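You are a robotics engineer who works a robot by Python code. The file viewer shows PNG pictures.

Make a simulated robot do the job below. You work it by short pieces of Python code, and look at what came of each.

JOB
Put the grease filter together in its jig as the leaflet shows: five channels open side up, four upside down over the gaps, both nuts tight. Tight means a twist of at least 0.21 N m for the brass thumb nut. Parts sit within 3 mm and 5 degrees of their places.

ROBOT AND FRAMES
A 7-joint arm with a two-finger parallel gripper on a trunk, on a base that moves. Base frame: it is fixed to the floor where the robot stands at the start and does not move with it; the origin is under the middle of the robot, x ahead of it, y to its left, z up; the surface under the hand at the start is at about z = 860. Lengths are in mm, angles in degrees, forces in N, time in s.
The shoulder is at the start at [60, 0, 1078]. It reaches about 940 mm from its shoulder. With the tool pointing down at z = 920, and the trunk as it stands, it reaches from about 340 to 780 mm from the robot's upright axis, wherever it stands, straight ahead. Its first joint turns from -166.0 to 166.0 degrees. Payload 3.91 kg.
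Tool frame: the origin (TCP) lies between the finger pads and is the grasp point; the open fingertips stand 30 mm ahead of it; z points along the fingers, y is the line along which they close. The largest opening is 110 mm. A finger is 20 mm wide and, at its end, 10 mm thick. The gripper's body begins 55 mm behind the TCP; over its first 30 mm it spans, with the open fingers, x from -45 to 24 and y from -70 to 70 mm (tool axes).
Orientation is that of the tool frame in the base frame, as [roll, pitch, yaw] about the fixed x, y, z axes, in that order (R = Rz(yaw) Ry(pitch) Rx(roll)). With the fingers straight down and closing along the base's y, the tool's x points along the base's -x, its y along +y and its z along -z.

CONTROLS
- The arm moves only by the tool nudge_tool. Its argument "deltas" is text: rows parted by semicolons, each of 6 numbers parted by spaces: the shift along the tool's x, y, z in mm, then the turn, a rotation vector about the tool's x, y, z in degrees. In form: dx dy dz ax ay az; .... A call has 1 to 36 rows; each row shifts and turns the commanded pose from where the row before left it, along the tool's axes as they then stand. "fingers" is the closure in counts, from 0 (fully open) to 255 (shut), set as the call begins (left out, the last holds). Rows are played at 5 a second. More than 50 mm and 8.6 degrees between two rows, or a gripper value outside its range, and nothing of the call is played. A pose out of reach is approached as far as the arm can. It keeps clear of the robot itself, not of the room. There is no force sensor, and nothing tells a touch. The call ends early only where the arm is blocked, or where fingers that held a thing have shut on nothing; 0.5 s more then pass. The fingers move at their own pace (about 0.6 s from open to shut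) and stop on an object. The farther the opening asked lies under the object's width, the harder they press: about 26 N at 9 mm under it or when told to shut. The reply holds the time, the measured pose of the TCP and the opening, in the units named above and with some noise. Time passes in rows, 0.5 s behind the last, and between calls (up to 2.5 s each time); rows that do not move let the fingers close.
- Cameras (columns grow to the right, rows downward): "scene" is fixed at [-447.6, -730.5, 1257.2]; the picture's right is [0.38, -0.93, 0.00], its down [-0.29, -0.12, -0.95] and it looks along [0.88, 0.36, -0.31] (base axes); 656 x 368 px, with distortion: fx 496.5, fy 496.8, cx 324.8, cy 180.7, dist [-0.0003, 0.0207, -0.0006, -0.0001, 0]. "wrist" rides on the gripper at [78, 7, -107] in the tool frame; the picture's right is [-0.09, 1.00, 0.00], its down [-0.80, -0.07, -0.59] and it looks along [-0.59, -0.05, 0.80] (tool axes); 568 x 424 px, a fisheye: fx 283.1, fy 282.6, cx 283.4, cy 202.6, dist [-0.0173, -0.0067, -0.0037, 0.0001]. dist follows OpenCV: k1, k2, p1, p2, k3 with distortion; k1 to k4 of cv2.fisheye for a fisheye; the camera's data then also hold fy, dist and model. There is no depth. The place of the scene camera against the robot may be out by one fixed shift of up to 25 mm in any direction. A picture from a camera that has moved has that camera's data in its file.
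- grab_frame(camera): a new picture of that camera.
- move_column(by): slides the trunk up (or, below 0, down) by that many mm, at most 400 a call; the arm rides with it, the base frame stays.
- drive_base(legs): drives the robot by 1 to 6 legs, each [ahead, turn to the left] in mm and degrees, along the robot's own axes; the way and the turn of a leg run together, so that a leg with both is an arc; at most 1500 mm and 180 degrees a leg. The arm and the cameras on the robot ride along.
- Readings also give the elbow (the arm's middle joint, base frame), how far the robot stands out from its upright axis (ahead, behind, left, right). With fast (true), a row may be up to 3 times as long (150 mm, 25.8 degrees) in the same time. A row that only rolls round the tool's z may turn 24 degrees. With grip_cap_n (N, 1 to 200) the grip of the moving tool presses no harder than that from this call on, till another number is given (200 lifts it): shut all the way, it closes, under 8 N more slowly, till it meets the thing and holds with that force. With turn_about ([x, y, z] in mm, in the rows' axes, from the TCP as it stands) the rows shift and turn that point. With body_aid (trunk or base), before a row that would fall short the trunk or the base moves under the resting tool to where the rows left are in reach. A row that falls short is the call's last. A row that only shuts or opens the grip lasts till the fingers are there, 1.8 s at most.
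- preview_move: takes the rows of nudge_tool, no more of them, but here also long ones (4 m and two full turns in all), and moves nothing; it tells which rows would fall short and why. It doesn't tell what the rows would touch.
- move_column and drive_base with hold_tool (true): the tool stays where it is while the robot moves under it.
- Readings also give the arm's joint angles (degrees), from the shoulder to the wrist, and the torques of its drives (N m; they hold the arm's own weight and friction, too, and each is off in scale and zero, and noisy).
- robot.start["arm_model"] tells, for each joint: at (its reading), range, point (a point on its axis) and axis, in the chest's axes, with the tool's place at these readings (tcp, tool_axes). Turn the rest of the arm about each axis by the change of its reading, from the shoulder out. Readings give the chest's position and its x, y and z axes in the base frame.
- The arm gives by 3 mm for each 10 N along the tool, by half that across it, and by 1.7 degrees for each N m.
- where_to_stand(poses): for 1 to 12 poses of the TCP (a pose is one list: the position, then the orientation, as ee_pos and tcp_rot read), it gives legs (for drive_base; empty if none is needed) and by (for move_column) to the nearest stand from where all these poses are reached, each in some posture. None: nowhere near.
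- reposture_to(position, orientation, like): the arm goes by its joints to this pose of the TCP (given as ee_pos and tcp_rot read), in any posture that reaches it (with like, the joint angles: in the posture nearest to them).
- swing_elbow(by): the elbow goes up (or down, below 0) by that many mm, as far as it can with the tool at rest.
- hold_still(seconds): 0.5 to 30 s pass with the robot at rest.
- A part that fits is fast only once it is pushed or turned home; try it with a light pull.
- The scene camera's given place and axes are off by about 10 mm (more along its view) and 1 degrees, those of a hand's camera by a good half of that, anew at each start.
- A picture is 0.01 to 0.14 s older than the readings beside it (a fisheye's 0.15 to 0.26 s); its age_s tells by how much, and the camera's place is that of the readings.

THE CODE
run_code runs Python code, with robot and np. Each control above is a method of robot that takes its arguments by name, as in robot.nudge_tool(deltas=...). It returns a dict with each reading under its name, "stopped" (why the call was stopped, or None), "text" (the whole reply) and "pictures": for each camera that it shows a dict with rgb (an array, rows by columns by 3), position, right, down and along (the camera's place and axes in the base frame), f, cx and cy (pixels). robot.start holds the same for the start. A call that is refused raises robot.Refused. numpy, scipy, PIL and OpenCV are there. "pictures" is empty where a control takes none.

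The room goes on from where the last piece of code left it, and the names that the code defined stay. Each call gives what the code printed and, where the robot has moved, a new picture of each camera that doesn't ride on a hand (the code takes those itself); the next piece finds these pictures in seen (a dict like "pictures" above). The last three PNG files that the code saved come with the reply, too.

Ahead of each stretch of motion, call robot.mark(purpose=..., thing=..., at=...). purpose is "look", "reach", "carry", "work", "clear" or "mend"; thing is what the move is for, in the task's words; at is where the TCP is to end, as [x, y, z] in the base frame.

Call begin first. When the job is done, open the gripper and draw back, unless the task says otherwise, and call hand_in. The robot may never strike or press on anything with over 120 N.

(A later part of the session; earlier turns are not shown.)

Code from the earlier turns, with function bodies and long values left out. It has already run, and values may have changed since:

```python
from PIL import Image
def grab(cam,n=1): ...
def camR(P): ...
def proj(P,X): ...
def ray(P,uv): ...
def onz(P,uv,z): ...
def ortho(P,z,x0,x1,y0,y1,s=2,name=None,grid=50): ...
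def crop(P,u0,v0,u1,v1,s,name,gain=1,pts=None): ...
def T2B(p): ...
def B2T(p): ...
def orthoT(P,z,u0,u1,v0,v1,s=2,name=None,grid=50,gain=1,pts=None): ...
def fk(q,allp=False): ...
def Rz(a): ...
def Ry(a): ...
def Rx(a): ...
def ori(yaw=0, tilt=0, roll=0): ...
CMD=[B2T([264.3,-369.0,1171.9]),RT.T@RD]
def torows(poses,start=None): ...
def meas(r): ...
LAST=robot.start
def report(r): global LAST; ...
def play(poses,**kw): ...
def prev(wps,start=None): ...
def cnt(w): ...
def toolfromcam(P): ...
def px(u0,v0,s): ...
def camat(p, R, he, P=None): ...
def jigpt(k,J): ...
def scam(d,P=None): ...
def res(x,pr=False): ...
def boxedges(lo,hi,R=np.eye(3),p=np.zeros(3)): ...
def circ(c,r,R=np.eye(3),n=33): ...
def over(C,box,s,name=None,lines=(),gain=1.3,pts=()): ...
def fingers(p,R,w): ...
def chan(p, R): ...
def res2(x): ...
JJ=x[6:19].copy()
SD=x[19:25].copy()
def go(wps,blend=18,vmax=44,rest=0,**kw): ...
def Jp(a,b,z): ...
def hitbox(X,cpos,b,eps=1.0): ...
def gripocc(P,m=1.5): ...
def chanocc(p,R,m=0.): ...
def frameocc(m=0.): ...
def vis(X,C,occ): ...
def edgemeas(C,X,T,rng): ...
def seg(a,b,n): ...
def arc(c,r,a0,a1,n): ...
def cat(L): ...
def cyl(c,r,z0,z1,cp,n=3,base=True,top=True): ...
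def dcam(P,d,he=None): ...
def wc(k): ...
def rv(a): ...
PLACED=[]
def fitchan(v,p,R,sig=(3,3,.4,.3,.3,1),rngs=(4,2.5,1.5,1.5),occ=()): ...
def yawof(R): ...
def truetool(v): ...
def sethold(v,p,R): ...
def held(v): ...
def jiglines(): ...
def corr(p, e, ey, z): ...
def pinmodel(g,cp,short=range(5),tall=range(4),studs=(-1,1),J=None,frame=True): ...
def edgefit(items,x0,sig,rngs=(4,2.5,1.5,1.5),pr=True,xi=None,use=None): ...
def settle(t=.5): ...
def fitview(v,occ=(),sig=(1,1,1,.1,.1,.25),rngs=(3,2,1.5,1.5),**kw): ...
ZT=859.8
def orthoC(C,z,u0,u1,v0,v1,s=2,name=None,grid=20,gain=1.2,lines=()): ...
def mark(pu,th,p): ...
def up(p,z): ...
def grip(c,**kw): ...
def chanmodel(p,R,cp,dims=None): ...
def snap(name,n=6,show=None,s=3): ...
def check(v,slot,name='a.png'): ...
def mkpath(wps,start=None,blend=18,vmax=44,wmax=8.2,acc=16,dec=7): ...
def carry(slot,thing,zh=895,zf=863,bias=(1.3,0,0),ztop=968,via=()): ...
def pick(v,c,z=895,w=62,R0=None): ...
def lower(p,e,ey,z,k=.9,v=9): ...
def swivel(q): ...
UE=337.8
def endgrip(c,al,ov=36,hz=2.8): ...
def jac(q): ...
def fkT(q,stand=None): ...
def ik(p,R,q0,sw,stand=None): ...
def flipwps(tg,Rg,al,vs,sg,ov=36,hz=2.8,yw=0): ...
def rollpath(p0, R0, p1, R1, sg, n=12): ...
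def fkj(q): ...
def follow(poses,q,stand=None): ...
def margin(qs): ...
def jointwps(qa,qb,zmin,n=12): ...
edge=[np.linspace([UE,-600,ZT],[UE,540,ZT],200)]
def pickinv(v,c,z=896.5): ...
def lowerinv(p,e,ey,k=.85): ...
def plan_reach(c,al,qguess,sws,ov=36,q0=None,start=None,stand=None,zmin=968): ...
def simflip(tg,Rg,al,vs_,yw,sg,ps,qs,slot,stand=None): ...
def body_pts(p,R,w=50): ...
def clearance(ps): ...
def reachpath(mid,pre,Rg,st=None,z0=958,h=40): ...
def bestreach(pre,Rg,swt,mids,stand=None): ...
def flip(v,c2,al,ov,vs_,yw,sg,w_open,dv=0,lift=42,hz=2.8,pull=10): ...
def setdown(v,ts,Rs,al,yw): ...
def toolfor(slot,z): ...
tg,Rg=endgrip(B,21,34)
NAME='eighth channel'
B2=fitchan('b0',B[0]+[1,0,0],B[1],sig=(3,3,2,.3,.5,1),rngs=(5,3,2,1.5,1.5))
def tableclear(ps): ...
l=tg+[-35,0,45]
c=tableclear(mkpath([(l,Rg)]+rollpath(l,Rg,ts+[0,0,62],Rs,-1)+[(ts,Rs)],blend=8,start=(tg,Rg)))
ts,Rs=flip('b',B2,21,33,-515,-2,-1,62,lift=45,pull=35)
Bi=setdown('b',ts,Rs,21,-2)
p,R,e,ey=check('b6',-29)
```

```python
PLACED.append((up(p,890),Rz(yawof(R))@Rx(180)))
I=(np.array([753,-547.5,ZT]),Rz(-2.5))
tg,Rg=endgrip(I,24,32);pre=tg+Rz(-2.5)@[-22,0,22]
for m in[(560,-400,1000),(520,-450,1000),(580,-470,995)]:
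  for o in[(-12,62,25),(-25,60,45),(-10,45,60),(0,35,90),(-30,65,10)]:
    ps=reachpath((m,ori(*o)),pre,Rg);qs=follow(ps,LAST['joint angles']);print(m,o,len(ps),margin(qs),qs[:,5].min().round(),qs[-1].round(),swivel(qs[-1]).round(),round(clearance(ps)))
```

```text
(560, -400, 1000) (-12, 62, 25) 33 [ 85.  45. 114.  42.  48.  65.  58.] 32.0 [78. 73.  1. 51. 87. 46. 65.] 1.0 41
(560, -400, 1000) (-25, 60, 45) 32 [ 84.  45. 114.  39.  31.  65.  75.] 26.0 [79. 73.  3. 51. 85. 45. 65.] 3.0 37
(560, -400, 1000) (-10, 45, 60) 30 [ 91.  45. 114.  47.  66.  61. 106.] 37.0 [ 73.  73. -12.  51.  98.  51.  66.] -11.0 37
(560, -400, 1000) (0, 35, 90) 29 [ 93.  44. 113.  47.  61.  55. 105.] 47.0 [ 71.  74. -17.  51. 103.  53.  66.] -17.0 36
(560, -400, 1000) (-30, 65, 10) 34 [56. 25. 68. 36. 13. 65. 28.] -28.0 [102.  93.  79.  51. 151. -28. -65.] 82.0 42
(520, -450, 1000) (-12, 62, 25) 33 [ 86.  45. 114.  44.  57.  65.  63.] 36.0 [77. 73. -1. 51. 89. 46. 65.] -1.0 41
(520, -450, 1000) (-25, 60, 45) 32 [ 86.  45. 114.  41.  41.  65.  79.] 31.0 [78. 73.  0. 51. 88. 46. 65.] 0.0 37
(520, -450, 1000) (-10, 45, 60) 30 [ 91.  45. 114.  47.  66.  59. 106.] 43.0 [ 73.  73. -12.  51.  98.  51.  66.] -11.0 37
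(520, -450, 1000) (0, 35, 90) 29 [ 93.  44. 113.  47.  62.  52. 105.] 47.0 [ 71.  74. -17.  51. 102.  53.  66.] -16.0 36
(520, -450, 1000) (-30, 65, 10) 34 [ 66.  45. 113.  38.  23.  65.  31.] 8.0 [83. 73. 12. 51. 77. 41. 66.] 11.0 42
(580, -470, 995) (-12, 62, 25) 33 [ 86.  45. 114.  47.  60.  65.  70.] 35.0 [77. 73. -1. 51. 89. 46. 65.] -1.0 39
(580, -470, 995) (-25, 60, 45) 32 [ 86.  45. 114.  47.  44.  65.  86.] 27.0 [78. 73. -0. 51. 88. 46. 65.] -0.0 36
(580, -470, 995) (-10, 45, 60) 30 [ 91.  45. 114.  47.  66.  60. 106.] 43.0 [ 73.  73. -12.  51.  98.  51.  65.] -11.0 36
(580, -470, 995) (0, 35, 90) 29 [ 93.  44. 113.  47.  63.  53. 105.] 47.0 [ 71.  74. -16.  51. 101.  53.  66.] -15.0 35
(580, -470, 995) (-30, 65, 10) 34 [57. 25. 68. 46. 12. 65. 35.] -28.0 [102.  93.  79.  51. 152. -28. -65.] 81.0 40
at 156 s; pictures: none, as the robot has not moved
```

```python
for m,o in[((560,-400,1000),(-12,62,25)),((560,-400,1000),(-20,65,25)),((560,-370,1000),(-18,66,30))]:
    ps=reachpath((m,ori(*o)),pre,Rg);qs=follow(ps,LAST['joint angles']);print(m,o,len(ps),margin(qs),qs[:,5].min().round(),swivel(qs[-1]).round())
    for pull,vs_,yw in((20,-525,-3),(20,-525,-8),(80,-525,-3)):
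        ts,Rs=flipwps(tg,Rg,24,vs_,-1,yw=yw);l=tg+[-pull,0,85];cc=ts+Rz(yw)@[95,0,0]
        w=[(tg,Rg),(l,Rg)]+rollpath(l,Rg,ts+[0,0,62],Rs,-1)+[(ts,Rs)];p2=mkpath(w,start=ps[-1],blend=8);q2=follow(p2,qs[-1])
        q3=follow(mkpath([(ts+[0,0,52],ori(yw,107)),(up(ts+Rz(yw)@[30,0,0],920),ori(yw,60)),(up(cc,925),ori(yw)),((495,-318,930),ori())],start=p2[-1]),q2[-1])
        print('   ',pull,yw,margin(q2),q2[:,5].min().round(),np.round([swivel(q) for q in q2[::5]]),margin(q3),q3[-1].round(),tableclear(p2)[::2])
```

```text
(560, -400, 1000) (-12, 62, 25) 33 [ 85.  45. 114.  42.  48.  65.  58.] 32.0 1.0
    20 -3 [ 77.  29. 116.  43.  19. -14.  28.] 38.0 [  1.   4.  -1.  -9. -19. -34.] [ 77.  31.  59.  53.  23. -13.  28.] [ 17.  80. -88.  92.  80.  88. -86.] [22. 62. 84. 70. 50. 35. 23. 16.  0.  0.  0. 20. 59. 74. 75.]
    20 -8 [ 80.  29. 113.  43.  14. -14.  29.] 38.0 [  1.   4.  -2. -10. -22. -38.] [ 81.  31.  56.  49.  15. -13.  29.] [ 17.  83. -91.  92.  83.  90. -86.] [22. 62. 84. 70. 50. 35. 23. 16.  0.  0.  0. 14. 55. 68. 69.]
    80 -3 [ 75.  30. 119.  46.  23. -12.  26.] 43.0 [  1.   3.  -0.  -7. -17. -31.] [ 76.  32.  62.  53.  27. -11.  26.] [ 17.  77. -85.  92.  77.  84. -85.] [22. 51. 87. 75. 55. 38. 25. 18.  0.  0.  0. 24. 59. 74. 75.]
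(560, -400, 1000) (-20, 65, 25) 33 [ 81.  45. 114.  38.  30.  65.  50.] 26.0 7.0
    20 -3 [ 72.  32. 124.  43.  23.  -9.  23.] 34.0 [  6.  10.   6.  -2. -11. -25.] [72. 34. 69. 53. 33. -8. 23.] [ 18.  71. -78.  92.  71.  78. -83.] [22. 62. 84. 70. 50. 35. 23. 16.  0.  0.  0. 20. 59. 74. 75.]
    20 -8 [ 75.  31. 120.  43.  19. -11.  23.] 33.0 [  6.  10.   5.  -4. -14. -29.] [ 76.  33.  66.  49.  25. -10.  24.] [ 17.  74. -81.  92.  74.  81. -84.] [22. 62. 84. 70. 50. 35. 23. 16.  0.  0.  0. 14. 55. 68. 69.]
    80 -3 [ 70.  32. 127.  46.  26.  -8.  21.] 38.0 [  6.   9.   6.  -0.  -9. -22.] [70. 34. 72. 53. 37. -7. 21.] [ 19.  68. -75.  92.  68.  75. -82.] [22. 51. 87. 75. 55. 38. 25. 18.  0.  0.  0. 24. 59. 74. 75.]
(560, -370, 1000) (-18, 66, 30) 33 [ 81.  45. 114.  35.  28.  65.  51.] 28.0 7.0
    20 -3 [ 72.  32. 124.  43.  23.  -9.  23.] 34.0 [  6.  10.   6.  -2. -11. -25.] [72. 34. 69. 53. 34. -8. 23.] [ 18.  71. -78.  92.  71.  78. -83.] [22. 62. 84. 70. 50. 35. 23. 16.  0.  0.  0. 20. 59. 74. 75.]
    20 -8 [ 75.  32. 120.  43.  19. -10.  23.] 33.0 [  6.  11.   5.  -3. -14. -29.] [ 76.  33.  66.  49.  25. -10.  24.] [ 17.  74. -81.  92.  74.  81. -84.] [22. 62. 84. 70. 50. 35. 23. 16.  0.  0.  0. 14. 55. 68. 69.]
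    80 -3 [ 70.  32. 127.  46.  26.  -7.  21.] 38.0 [  6.   9.   7.  -0.  -9. -21.] [70. 34. 73. 53. 37. -6. 21.] [ 19.  68. -74.  92.  67.  75. -82.] [22. 51. 87. 75. 55. 38. 25. 18.  0.  0.  0. 24. 59. 74. 75.]
at 156 s; pictures: none, as the robot has not moved
```

```python
def farflip(tg,Rg,ts,Rs,y0,yw,r1,bump,u1=385,z1=965):
    # draw back with a partial roll r1, then finish the half turn near the edge
    R00_=Rz(-y0)@Rg;l=tg+[-25,0,60];m=np.array([u1,ts[1]-10,z1]);W=[(l,Rg)]
    for s in np.arange(1,7)/6: W.append((l+(m-l)*s,Rz(y0+bump*s)@Rx(-r1*s)@R00_))
    for s in np.arange(1,13)/12: W.append((m+(ts+[0,0,62]-m)*s,Rz(y0+(yw-y0)*s+bump*(1-s**2))@Rx(-r1-(180-r1)*s)@R00_))
    return W
ps=reachpath(((560,-400,1000),ori(-22,66,22)),pre,Rg);qs=follow(ps,LAST['joint angles']);print(len(ps),margin(qs),qs[:,5].min().round(),swivel(qs[-1]).round())
for r1 in(0,30,60):
  for bump in(0,-15,-30):
        yw=-3;ts,Rs=flipwps(tg,Rg,24,-525,-1,yw=yw);cc=ts+Rz(yw)@[95,0,0]
        w=[(tg,Rg)]+farflip(tg,Rg,ts,Rs,-2.5,yw,r1,bump)+[(ts,Rs)];p2=mkpath(w,start=ps[-1],blend=8);q2=follow(p2,qs[-1])
        q3=follow(mkpath([(ts+[0,0,52],ori(yw,107)),(up(ts+Rz(yw)@[30,0,0],920),ori(yw,60)),(up(cc,925),ori(yw)),((495,-318,930),ori())],start=p2[-1]),q2[-1])
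        print(r1,bump,len(p2),margin(q2),q2[:,5].min().round(),np.round([swivel(q) for q in q2[::5]]),margin(q3),q3[-1].round(),tableclear(p2)[3:].min())
```

```text
34 [ 78.  45. 114.  37.  25.  66.  44.] 22.0 9.0
0 0 35 [ 55.  34. 134.  39.  39.   3.  15.] 42.0 [ 9.  9.  9.  9.  7.  3. -4.] [60. 37. 91. 53. 53.  4. 15.] [ 26.  54. -56.  92.  50.  61. -73.] 29.0
0 -15 35 [ 58.  31. 120.  33.  19. -11.  25.] 40.0 [  9.  11.   8.   1.  -6. -16. -29.] [ 75.  33.  64.  53.  29. -10.  25.] [ 17.  75. -83.  92.  75.  82. -84.] 11.0
0 -30 35 [ 63.  22. 101.  29.  -2. -19.  42.] 34.0 [  9.  13.   2.  -8. -20. -35. -53.] [ 86.  18.  37.  53.  -1. -18.  43.] [  20.  100. -110.   92.  100.  110.  -86.] 0.0
30 0 31 [ 56.  34. 132.  39.  38.   3.  15.] 40.0 [ 9. 12. 10.  8.  4. -3. -5.] [60. 37. 91. 53. 53.  3. 15.] [ 26.  55. -56.  92.  50.  61. -73.] 24.0
30 -15 31 [ 63.  30. 119.  33.  16. -12.  26.] 35.0 [  9.  13.   3.  -4. -14. -27. -32.] [ 75.  32.  63.  53.  27. -11.  26.] [ 17.  76. -84.  92.  77.  84. -85.] 8.0
30 -30 32 [ 71.  22.  99.  30.  -6. -20.  44.] 31.0 [  9.  12.  -4. -15. -29. -47. -56.] [ 87.  16.  36.  53.  -3. -19.  44.] [  20.  102. -111.   92.  102.  112.  -85.] 0.0
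60 0 29 [ 59.  34. 130.  40.  36.   1.  16.] 37.0 [ 9. 14.  8.  5. -1. -8.] [62. 37. 88. 53. 50.  2. 16.] [ 24.  56. -59.  92.  53.  63. -75.] 19.0
60 -15 30 [ 70.  29. 116.  34.  13. -13.  28.] 33.0 [  9.  14.   1.  -7. -18. -33.] [ 77.  31.  60.  53.  24. -12.  28.] [ 17.  79. -87.  92.  80.  87. -86.] 0.0
60 -30 31 [ 73.  21.  98.  31. -11. -20.  45.] 30.0 [  9.  13.  -5. -17. -33. -53. -58.] [ 88.  14.  33.  53.  -6. -19.  46.] [  21.  104. -114.   92.  104.  113.  -85.] 0.0
at 156 s; pictures: none, as the robot has not moved
```

```python
for r1 in(30,60):
  for bump in(10,18,25):
        yw=-2;ts,Rs=flipwps(tg,Rg,24,-535,-1,yw=yw);cc=ts+Rz(yw)@[95,0,0]
        w=[(tg,Rg)]+farflip(tg,Rg,ts,Rs,-2.5,yw,r1,bump)+[(ts,Rs)];p2=mkpath(w,start=ps[-1],blend=8);q2=follow(p2,qs[-1])
        q3=follow(mkpath([(ts+[0,0,52],ori(yw,107)),(up(ts+Rz(yw)@[30,0,0],920),ori(yw,60)),(up(cc,925),ori(yw)),((495,-318,930),ori())],start=p2[-1]),q2[-1])
        print(r1,bump,len(p2),margin(q2),q2[:,5].min().round(),np.round([swivel(q) for q in q2[::5]]),margin(q3),q3[-1].round(),tableclear(p2)[3:].min())
```

```text
30 10 31 [ 48.  33. 130.  44.  54.  13.  15.] 42.0 [ 9. 11. 12. 15. 16. 13. 12.] [ 50.  35. 106.  55.  67.  14.  15.] [ 34.  47. -41.  92.  37.  54. -64.] 35.0
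30 18 31 [ 43.  31. 125.  44.  65.  19.  15.] 42.0 [ 9. 10. 13. 19. 22. 23. 22.] [ 44.  34. 114.  55.  75.  21.  15.] [ 39.  45. -33.  92.  29.  52. -60.] 38.0
30 25 32 [ 39.  30. 120.  44.  73.  24.  15.] 42.0 [ 9.  9. 12. 20. 26. 29. 29.] [ 39.  32. 119.  55.  80.  25.  15.] [ 42.  43. -28.  92.  25.  51. -56.] 40.0
60 10 29 [ 50.  33. 130.  44.  53.  12.  15.] 40.0 [ 9. 13. 12. 14. 13. 10.] [ 51.  35. 104.  55.  65.  13.  15.] [ 33.  48. -43.  92.  38.  55. -66.] 28.0
60 18 30 [ 44.  32. 126.  44.  65.  19.  15.] 42.0 [ 9. 12. 14. 19. 21. 21.] [ 44.  34. 113.  55.  74.  20.  15.] [ 38.  45. -34.  92.  30.  52. -60.] 31.0
60 25 30 [ 39.  30. 121.  44.  74.  23.  15.] 42.0 [ 9. 12. 14. 21. 27. 28.] [ 40.  32. 118.  55.  79.  24.  15.] [ 41.  44. -29.  92.  26.  51. -57.] 32.0
at 156 s; pictures: none, as the robot has not moved
```

```python
t=robot.preview_move(deltas=torows(ps)[0])['text'];print(t,tableclear(ps)); assert t.startswith('every') and tableclear(ps).min()>20
mark('clear',NAME,CMD[0]); grip(cnt(47.5))
NAME='ninth channel'; mark('reach',NAME,tg)
play(ps); settle(); P=snap('i0')
I2=fitchan('i0',I[0]+[4,0,0],I[1],sig=(4,3,2,.3,.5,1),rngs=(6,4,2,1.5,1.5)); print(I2[0]-I2[1]@[95,0,0])
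over(wc('i0'),(0,0,568,424),3,'a.png',chan(*I2)+edge);
```

```text
every row is in reach [ 77. 103. 114. 113. 109.  97.  85.  72.  61.  50.  41.  34.  38.  45.  53.  58.  55.  53.  52.  52.  54.  56.  59.  62.  65.  67.  69.  72.  72.  70.  61.
  43.  33.  29.]
t 156.9 stop None pos [ 492.3 -259.3  912. ] err [-3.7  1.1  0.3] rot err [-0.1  -0.2  -0.07] w 47.1 
   q [33.3, 41.8, -31.3, 101.2, 29.4, 45.0, -56.4] tau [-0.18, -17.34, -2.56, -3.77, -0.14, 0.12, 0.08]
t 164.2 stop None pos [ 639.7 -541.2  906.3] err [-1.   1.4  0.4] rot err [ 0.  -0.  -0.2] w 47.1 
   q [82.4, 72.8, 11.2, 52.2, 78.9, 41.1, 64.9] tau [-0.67, -24.07, 1.85, -5.43, 0.48, 0.45, 0.07]
t 164.7 stop None pos [ 639.6 -541.   906.3] err [-1.1  1.6  0.4] rot err [ 0.  -0.  -0.1] w 47.1 
   q [82.4, 72.8, 11.2, 52.2, 78.9, 41.1, 64.9] tau [-0.09, -24.62, 1.86, -5.03, 0.55, 0.49, 0.05]
i0 cam-cmd [-1.47  1.07  0.36] [ 0.02 -0.23 -0.12]
  n [163] med px 0.26
  chan [ 758.87 -548.24  863.03] yaw -2.49 x [ 1.87 -0.74  3.23 -0.07 -1.61  0.01]
[ 663.99660332 -544.12046883  860.36107223]
at 165 s; pictures: scene, a.png
```

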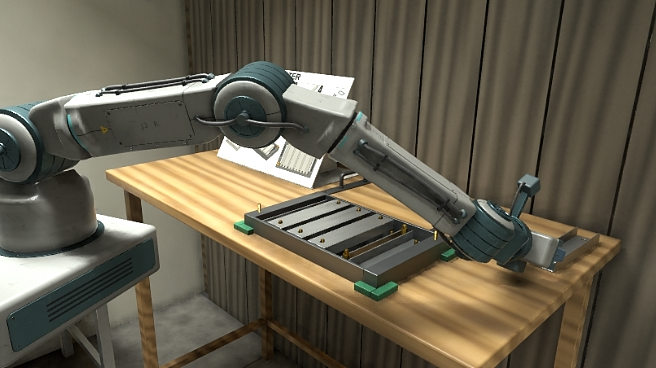

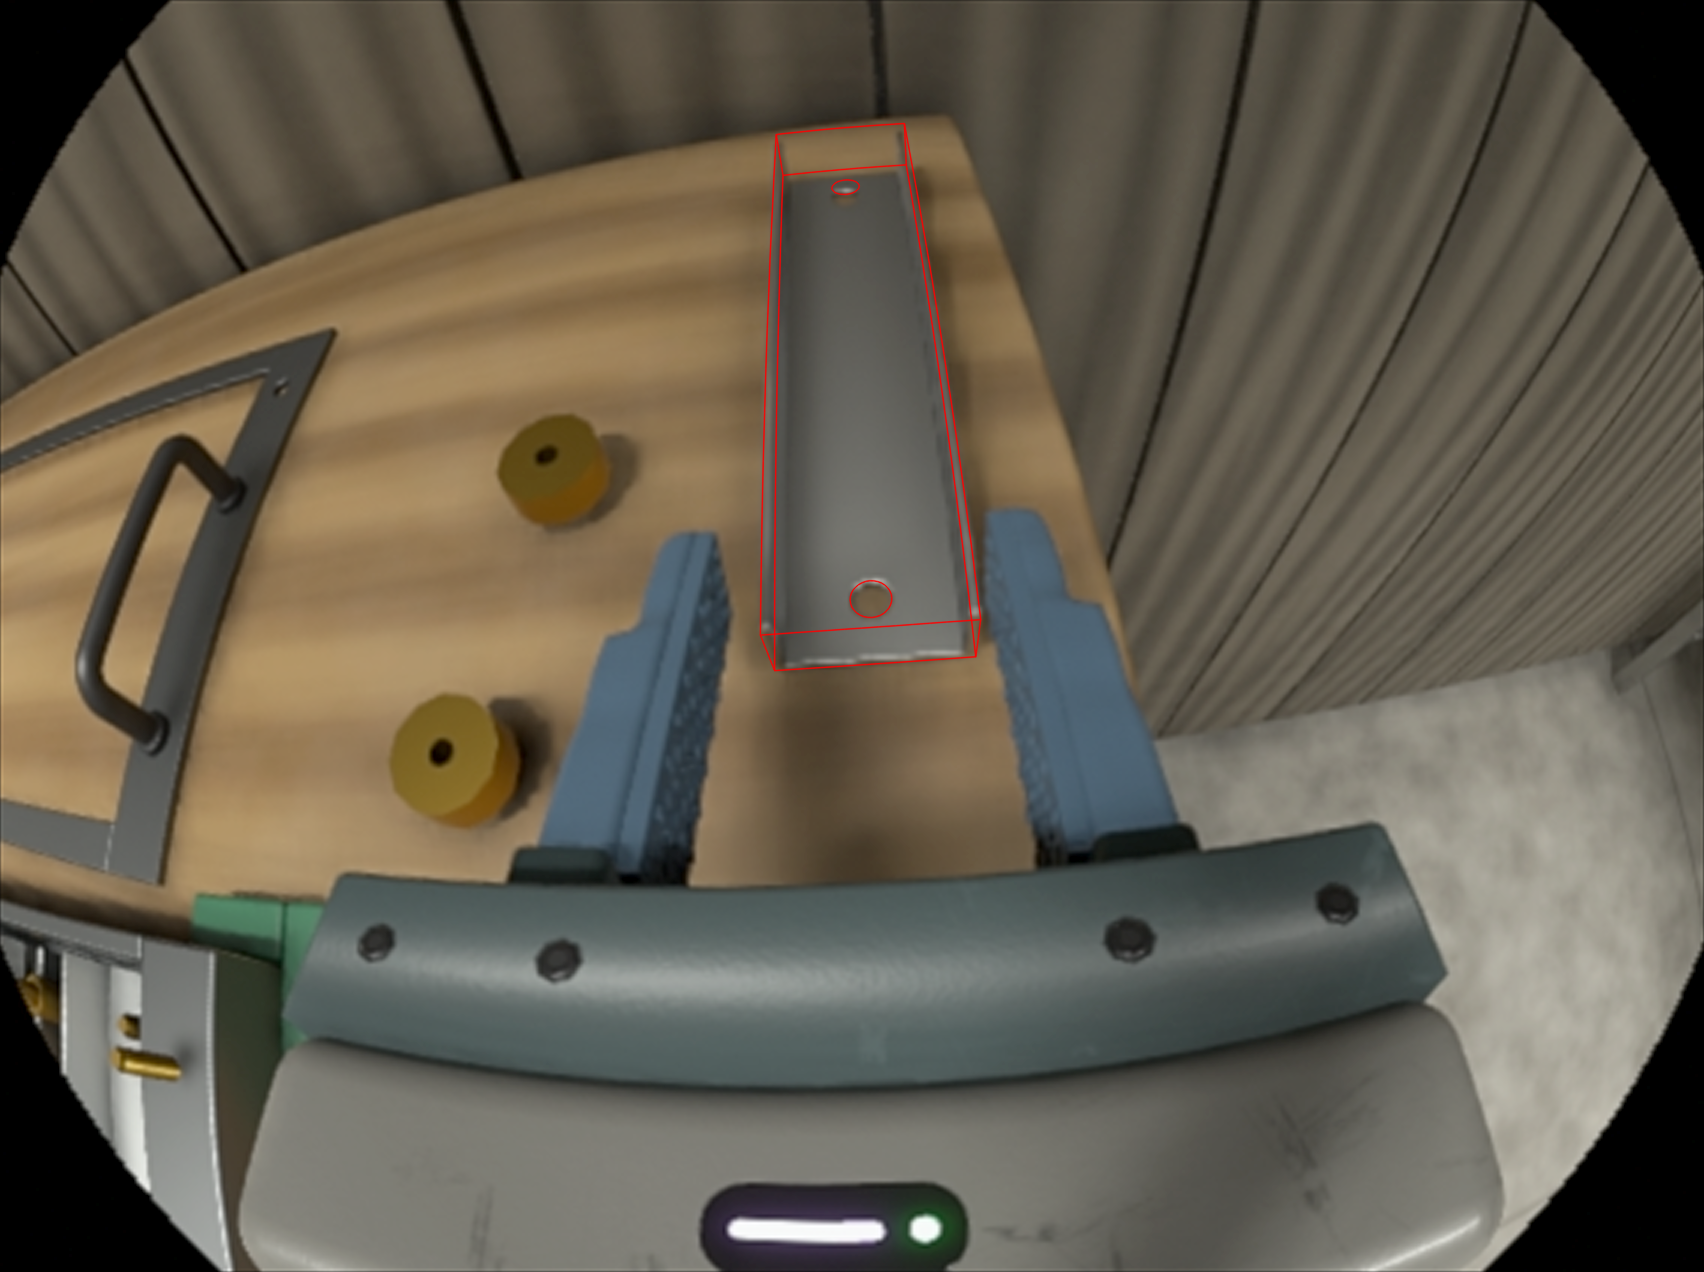

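```python
al=24;hz=2.8;y0=-2.5;a=np.radians(al);ne=np.array([664.2,-544.1,860.3]);hh=hz+30*np.sin(a)+10*np.cos(a)
tg2=up(ne+Rz(y0)@[33-30*np.cos(a),0,0],860+hh)-(P['tp']-CMD[0])*.6;Rg=ori(y0,90-al,180)
go([(tg2,Rg)],vmax=9,fingers=cnt(62)); grip(255); P=snap('i1'); assert 42<P['w']<45
p,R=fitchan('i1',ne+Rz(y0)@[95,0,0],Rz(y0),sig=(3,3,.5,.2,.1,1),rngs=(4,3,2,1.5,1.5)); sethold('i1',p,R)
yw=-2;ts,Rs=flipwps(tg2,Rg,al,-532,-1,yw=yw);ts[0]-=1.4
mark('carry',NAME,ts)
ps=mkpath(farflip(tg2,Rg,ts,Rs,y0,yw,45,18)+[(ts+[0,0,20],Rs)],blend=8)
qs=follow(ps,LAST['joint angles']);t=robot.preview_move(deltas=torows(ps)[0])['text'];print(len(ps),t,margin(qs),tableclear(ps)); assert t.startswith('every') and margin(qs).min()>4 and tableclear(ps)[2:].min()>20
play(ps); P=snap('i2')
over(wc('i2'),(0,0,568,424),2,'a.png',chan(*held('i2'))+edge)
over(scam(SD,grab('scene',8)),(230,170,560,368),5,'b.png',chan(*held('i2')),gain=1.3);
```

```text
t 165.9 stop None pos [ 669.5 -543.1  884.6] err [-0.8  1.8  0.6] rot err [-0.01 -0.3   0.  ] w 62.1 
   q [78.8, 79.9, 9.0, 40.3, 76.3, 41.5, 71.6] tau [0.55, -25.6, 1.81, -5.57, 0.69, 0.31, 0.04]
t 167.0 stop None pos [ 670.1 -543.   883.7] err [-0.2  1.9 -0.3] rot err [-0.09 -0.1  -0.18] w 43.4 
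   q [78.8, 80.1, 9.0, 40.0, 76.3, 41.6, 71.6] tau [0.29, -24.85, 1.99, -5.3, 0.72, 0.36, 0.04]
i1 cam-cmd [-0.3   0.84  0.03] [-0.14 -0.17 -0.11]
  n [164] med px 0.13
  chan [ 759.26 -547.69  860.94] yaw -2.68 x [ 0.15  0.55  0.64  0.08  0.11 -0.18]
29 every row is in reach [ 41.  34. 122.  39.  67.  22.  14.] [17. 41. 67. 68. 69. 67. 63. 60. 59. 53. 48. 45. 44. 39. 36. 35. 37. 40. 44. 48. 52. 57. 62. 69. 76. 77. 77. 77. 77.]
t 173.2 stop None pos [ 295.1 -531.3  874.5] err [-0.9  0.7  0.8] rot err [ 0.2  -0.01 -0.26] w 43.4 
   q [122.6, 84.0, 22.7, 76.6, 86.6, 92.9, -158.1] tau [-0.62, -21.2, 4.0, -1.97, 0.45, 1.23, 0.05]
i2 cam-cmd [-1.08 -0.2  -0.25] [ 0.32  0.09 -0.25]
at 173 s; pictures: scene, a.png, b.png
```

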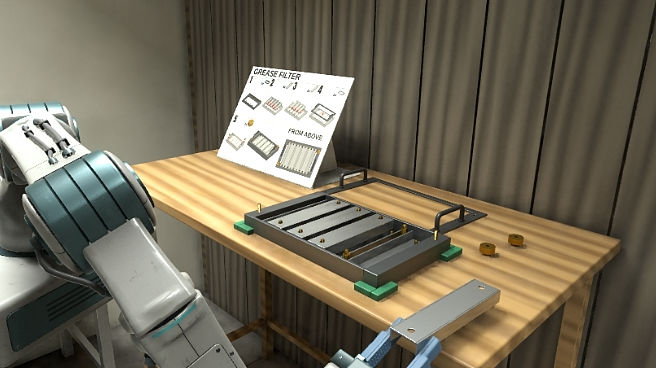

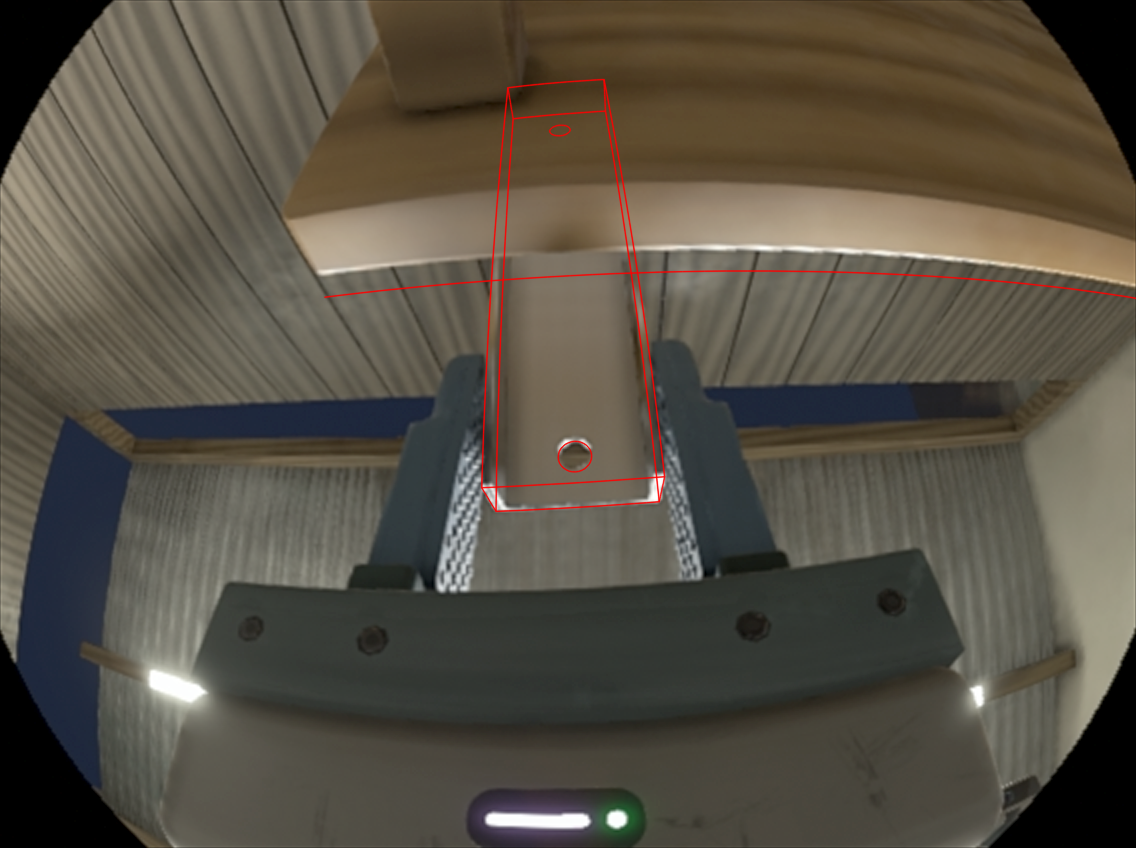

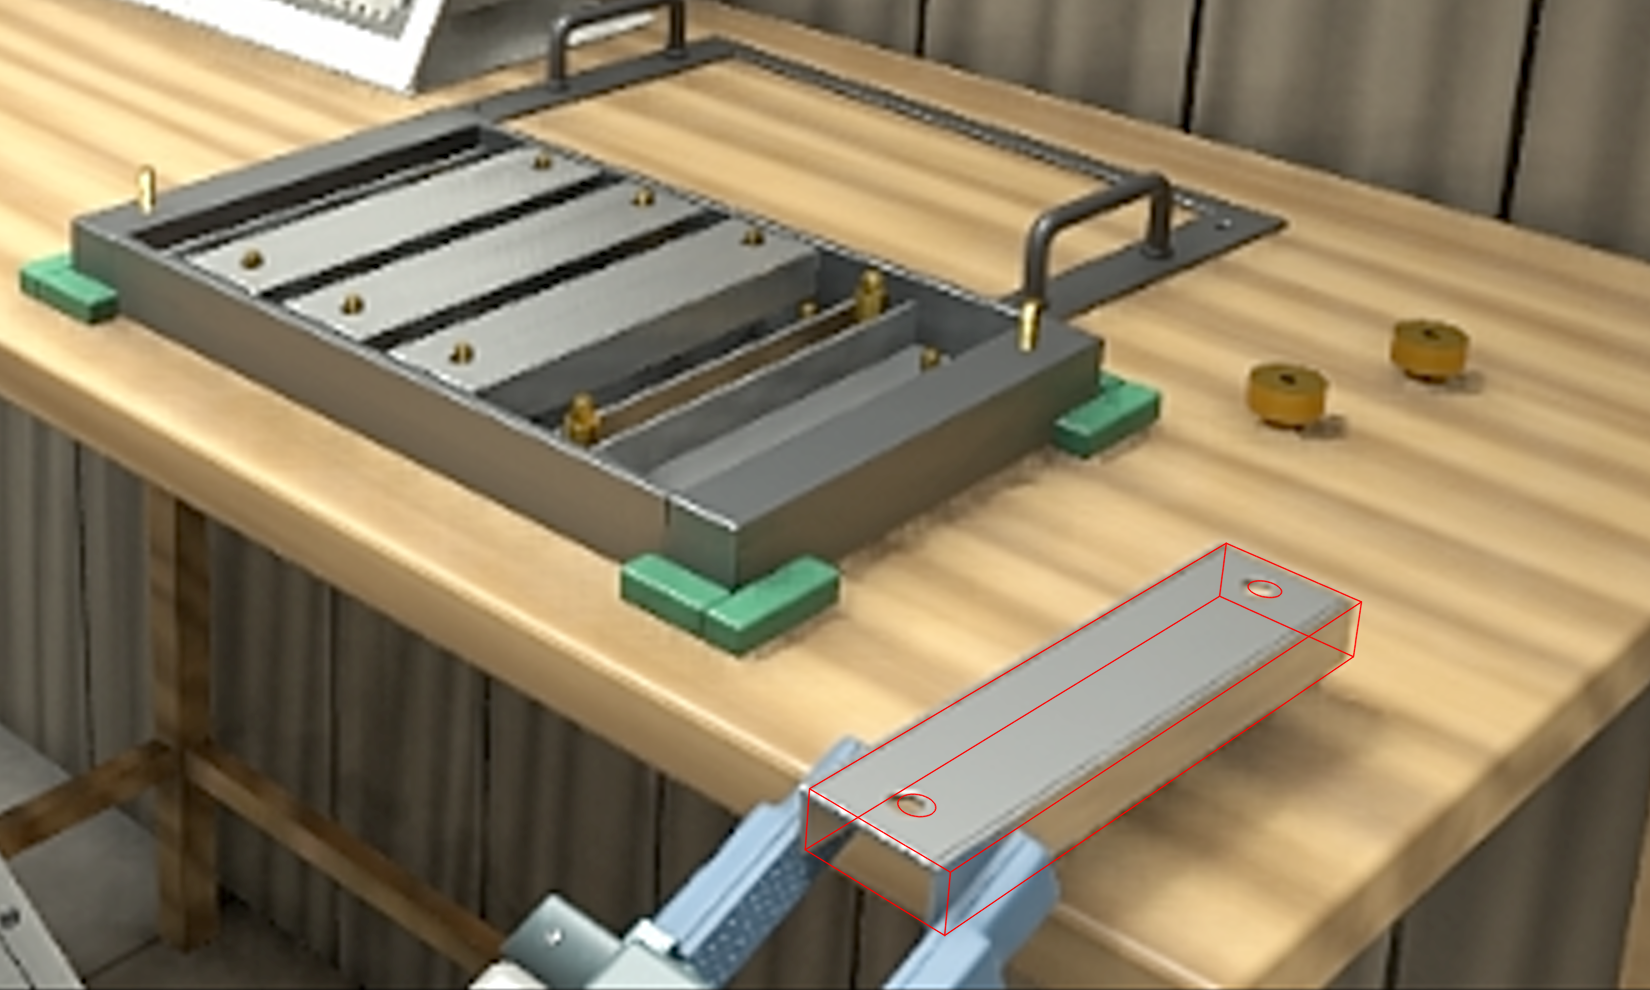

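```python
Ii=setdown('i',ts,Rs,24,-2)
pickinv('i4',Ii)
carry(-87,NAME,zh=912,zf=890,bias=(1.5,-1,0),ztop=964)
p,R,e,ey=check('i5',-87)
```

```text
[ 295.92626984 -532.          854.99115345]
t 174.0 stop None pos [ 293.9 -530.1  856.3] err [-2.   1.9  1.3] rot err [ 0.15 -0.31 -0.06] w 43.4 
   q [122.3, 86.6, 22.3, 74.2, 86.1, 93.6, -158.3] tau [-0.54, -20.46, 3.62, -1.66, 0.18, 1.02, 0.09]
t 174.5 stop None pos [ 295.3 -531.1  854.8] err [-0.6  0.9 -0.2] rot err [ 0.11 -0.3  -0.07] w 62.8 
   q [122.3, 86.8, 22.3, 74.0, 86.0, 93.6, -158.3] tau [0.15, -21.44, 3.69, -1.61, 0.33, 0.98, 0.1]
t 178.4 stop None pos [ 389.2 -534.1  925.3] err [-1.6  1.2  0.3] rot err [-0.11 -0.4  -0.1 ] w 62.8 
   q [67.4, 56.6, -29.0, 66.9, 27.4, 62.8, -72.4] tau [-0.91, -22.44, -2.65, -4.38, -0.16, 0.13, 0.1]
t 178.9 stop None pos [ 389.2 -533.5  925.5] err [-1.6  1.7  0.5] rot err [-0.11 -0.4  -0.1 ] w 62.8 
   q [67.4, 56.5, -29.0, 66.9, 27.5, 62.8, -72.4] tau [-0.02, -22.02, -2.55, -4.24, -0.07, 0.02, 0.06]
i3 cam-cmd [0.06 2.41 1.83] [ 0.02 -0.39 -0.06]
  n [129] med px 0.25
  chan [ 381.65 -534.61  877.48] yaw -2.48 x [-0.58  0.34 -0.32  0.02 -0.43 -0.48]
t 180.2 stop None pos [ 388.7 -534.4  896.3] err [-1.4  0.6 -0.2] rot err [ 0.08 -0.4  -0.12] w 62.8 
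   q [67.8, 58.8, -28.1, 67.3, 28.1, 60.2, -72.3] tau [0.01, -21.78, -2.43, -4.39, -0.11, -0.05, 0.06]
t 181.1 stop None pos [ 388.9 -534.5  895.9] err [-1.2  0.5 -0.6] rot err [-0.02 -0.4  -0.12] w 43.4 
   q [67.8, 58.9, -28.1, 67.2, 28.1, 60.2, -72.3] tau [0.14, -21.79, -2.69, -4.32, -0.04, -0.1, 0.04]
i4 cam-cmd [-1.24  0.53  0.2 ] [-0.04 -0.44 -0.02]
  n [81] med px 0.26
  chan [ 380.51 -534.62  877.42] yaw -2.47 x [-1.13 -0.01 -0.38 -0.11 -0.43  0.01]
  hold [ 8.89 -0.36 18.9 ]
t 184.0 stop None pos [ 501.1 -317.8  932.5] err [2.1 0.7 1.6] rot err [ 0.2  -0.2  -0.34] w 43.4 
   q [40.6, 43.9, -29.8, 91.9, 26.7, 51.3, -57.2] tau [-0.39, -18.77, -2.61, -4.18, -0.05, -0.03, 0.1]
t 184.5 stop None pos [ 501.1 -317.8  932.4] err [2.1 0.7 1.5] rot err [ 0.2  -0.2  -0.34] w 43.4 
   q [40.6, 43.9, -29.8, 91.9, 26.7, 51.3, -57.2] tau [-0.17, -18.87, -2.4, -4.29, -0.11, 0.05, 0.08]
i5 cam-cmd [0.11 1.49 1.42] [ 0.23 -0.25 -0.27]
  n [73] med px 0.19
  view corr [-1.17  0.79 -0.54 -0.02 -0.12 -0.31]
  n [93] med px 0.24
  chan [ 489.83 -317.29  911.54] yaw -0.14 x [ 0.06 -0.   -0.85 -0.05 -0.67  0.08]
  to go [-1.23 -0.65  0.  ] 0.17 hold [ 8.83 -0.37 19.75] true-cmd [-0.42  1.53  0.44]
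at 184 s; pictures: scene, b.png, a.png
```

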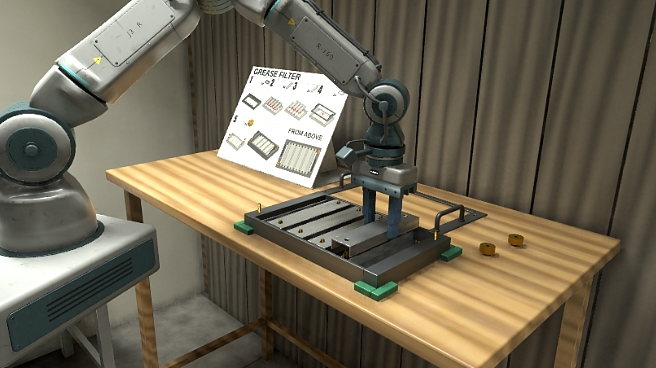

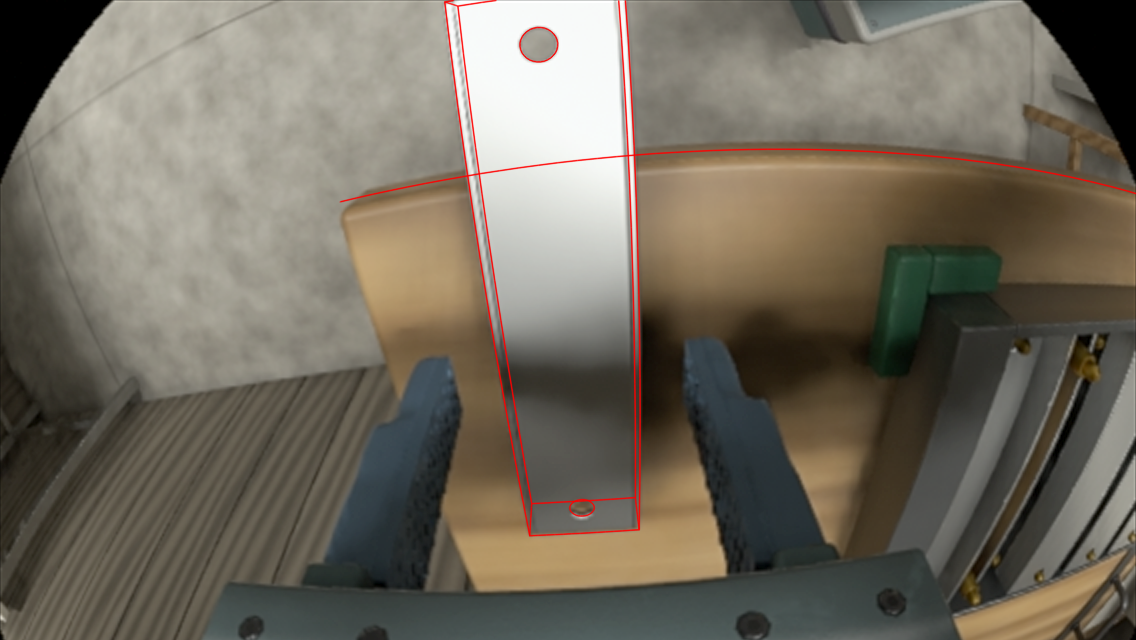

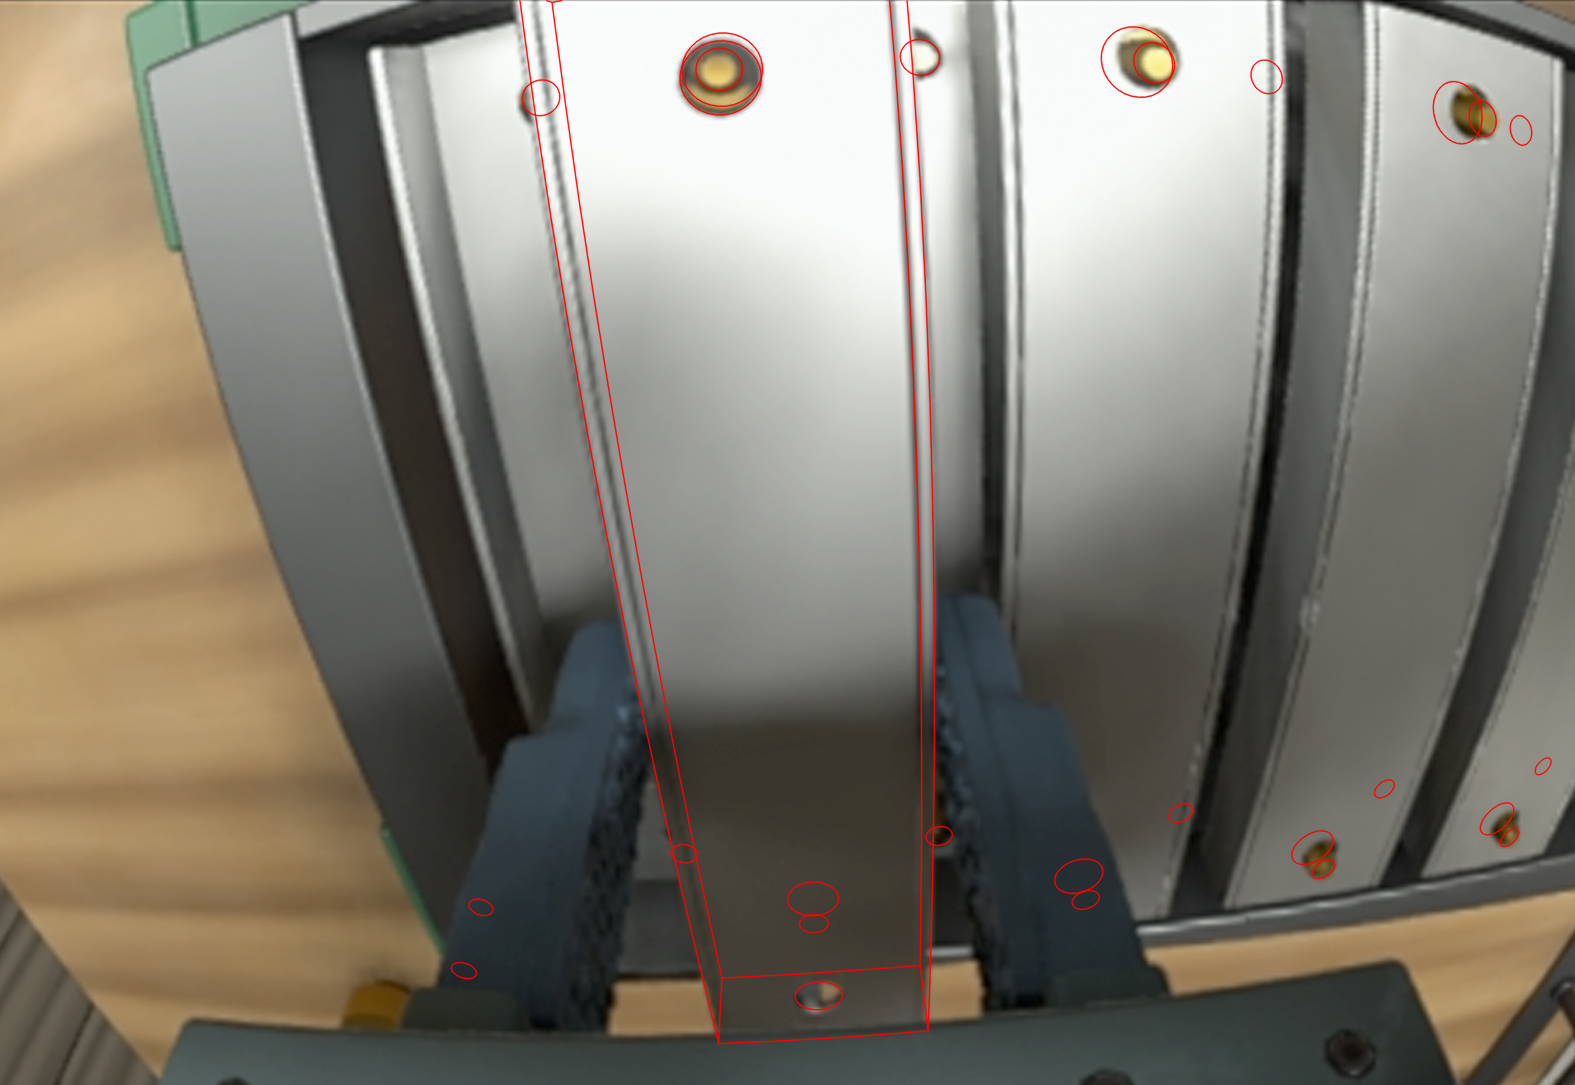

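```python
lowerinv(p,e*[.6,1,1],ey); p,R,e,ey=check('i6',-87)
a=orthoC(wc('i0'),862,580,860,-520,-260,3.4,None);b=orthoC(wc('v0'),862,580,860,-200,60,3.4,None);Image.fromarray(np.hstack([b,a])).save('b.png')
over(wc('i0'),(0,90,230,330),6,'c.png',[],gain=1.4);
```

```text
t 185.7 stop None pos [ 499.2 -317.4  909.8] err [0.9 1.7 0.5] rot err [ 0.   -0.2  -0.18] w 43.4 
   q [41.2, 45.7, -28.8, 92.4, 27.3, 49.0, -57.9] tau [-0.12, -19.11, -2.59, -4.18, -0.07, -0.01, 0.06]
t 186.2 stop None pos [ 496.8 -316.6  908.5] err [-1.6  2.5 -0.8] rot err [ 0.   -0.2  -0.18] w 43.4 
   q [41.2, 45.6, -28.8, 92.6, 27.3, 48.8, -57.9] tau [-1.17, -18.97, -2.67, -4.04, -0.1, 0.15, 0.09]
i6 cam-cmd [-0.45  2.15  1.41] [ 0.02 -0.2  -0.25]
  n [92] med px 0.16
  view corr [ 0.37 -0.7   0.6   0.06 -0.14 -0.18]
  n [69] med px 0.35
  chan [ 489.25 -317.79  890.05] yaw 0.09 x [ 0.25  0.01 -0.33 -0.16 -0.08 -0.03]
  to go [-0.66 -0.15  0.  ] -0.06 hold [ 8.58 -0.36 20.08] true-cmd [-0.64  1.61  0.93]
at 186 s; pictures: scene, a.png, b.png, c.png
```

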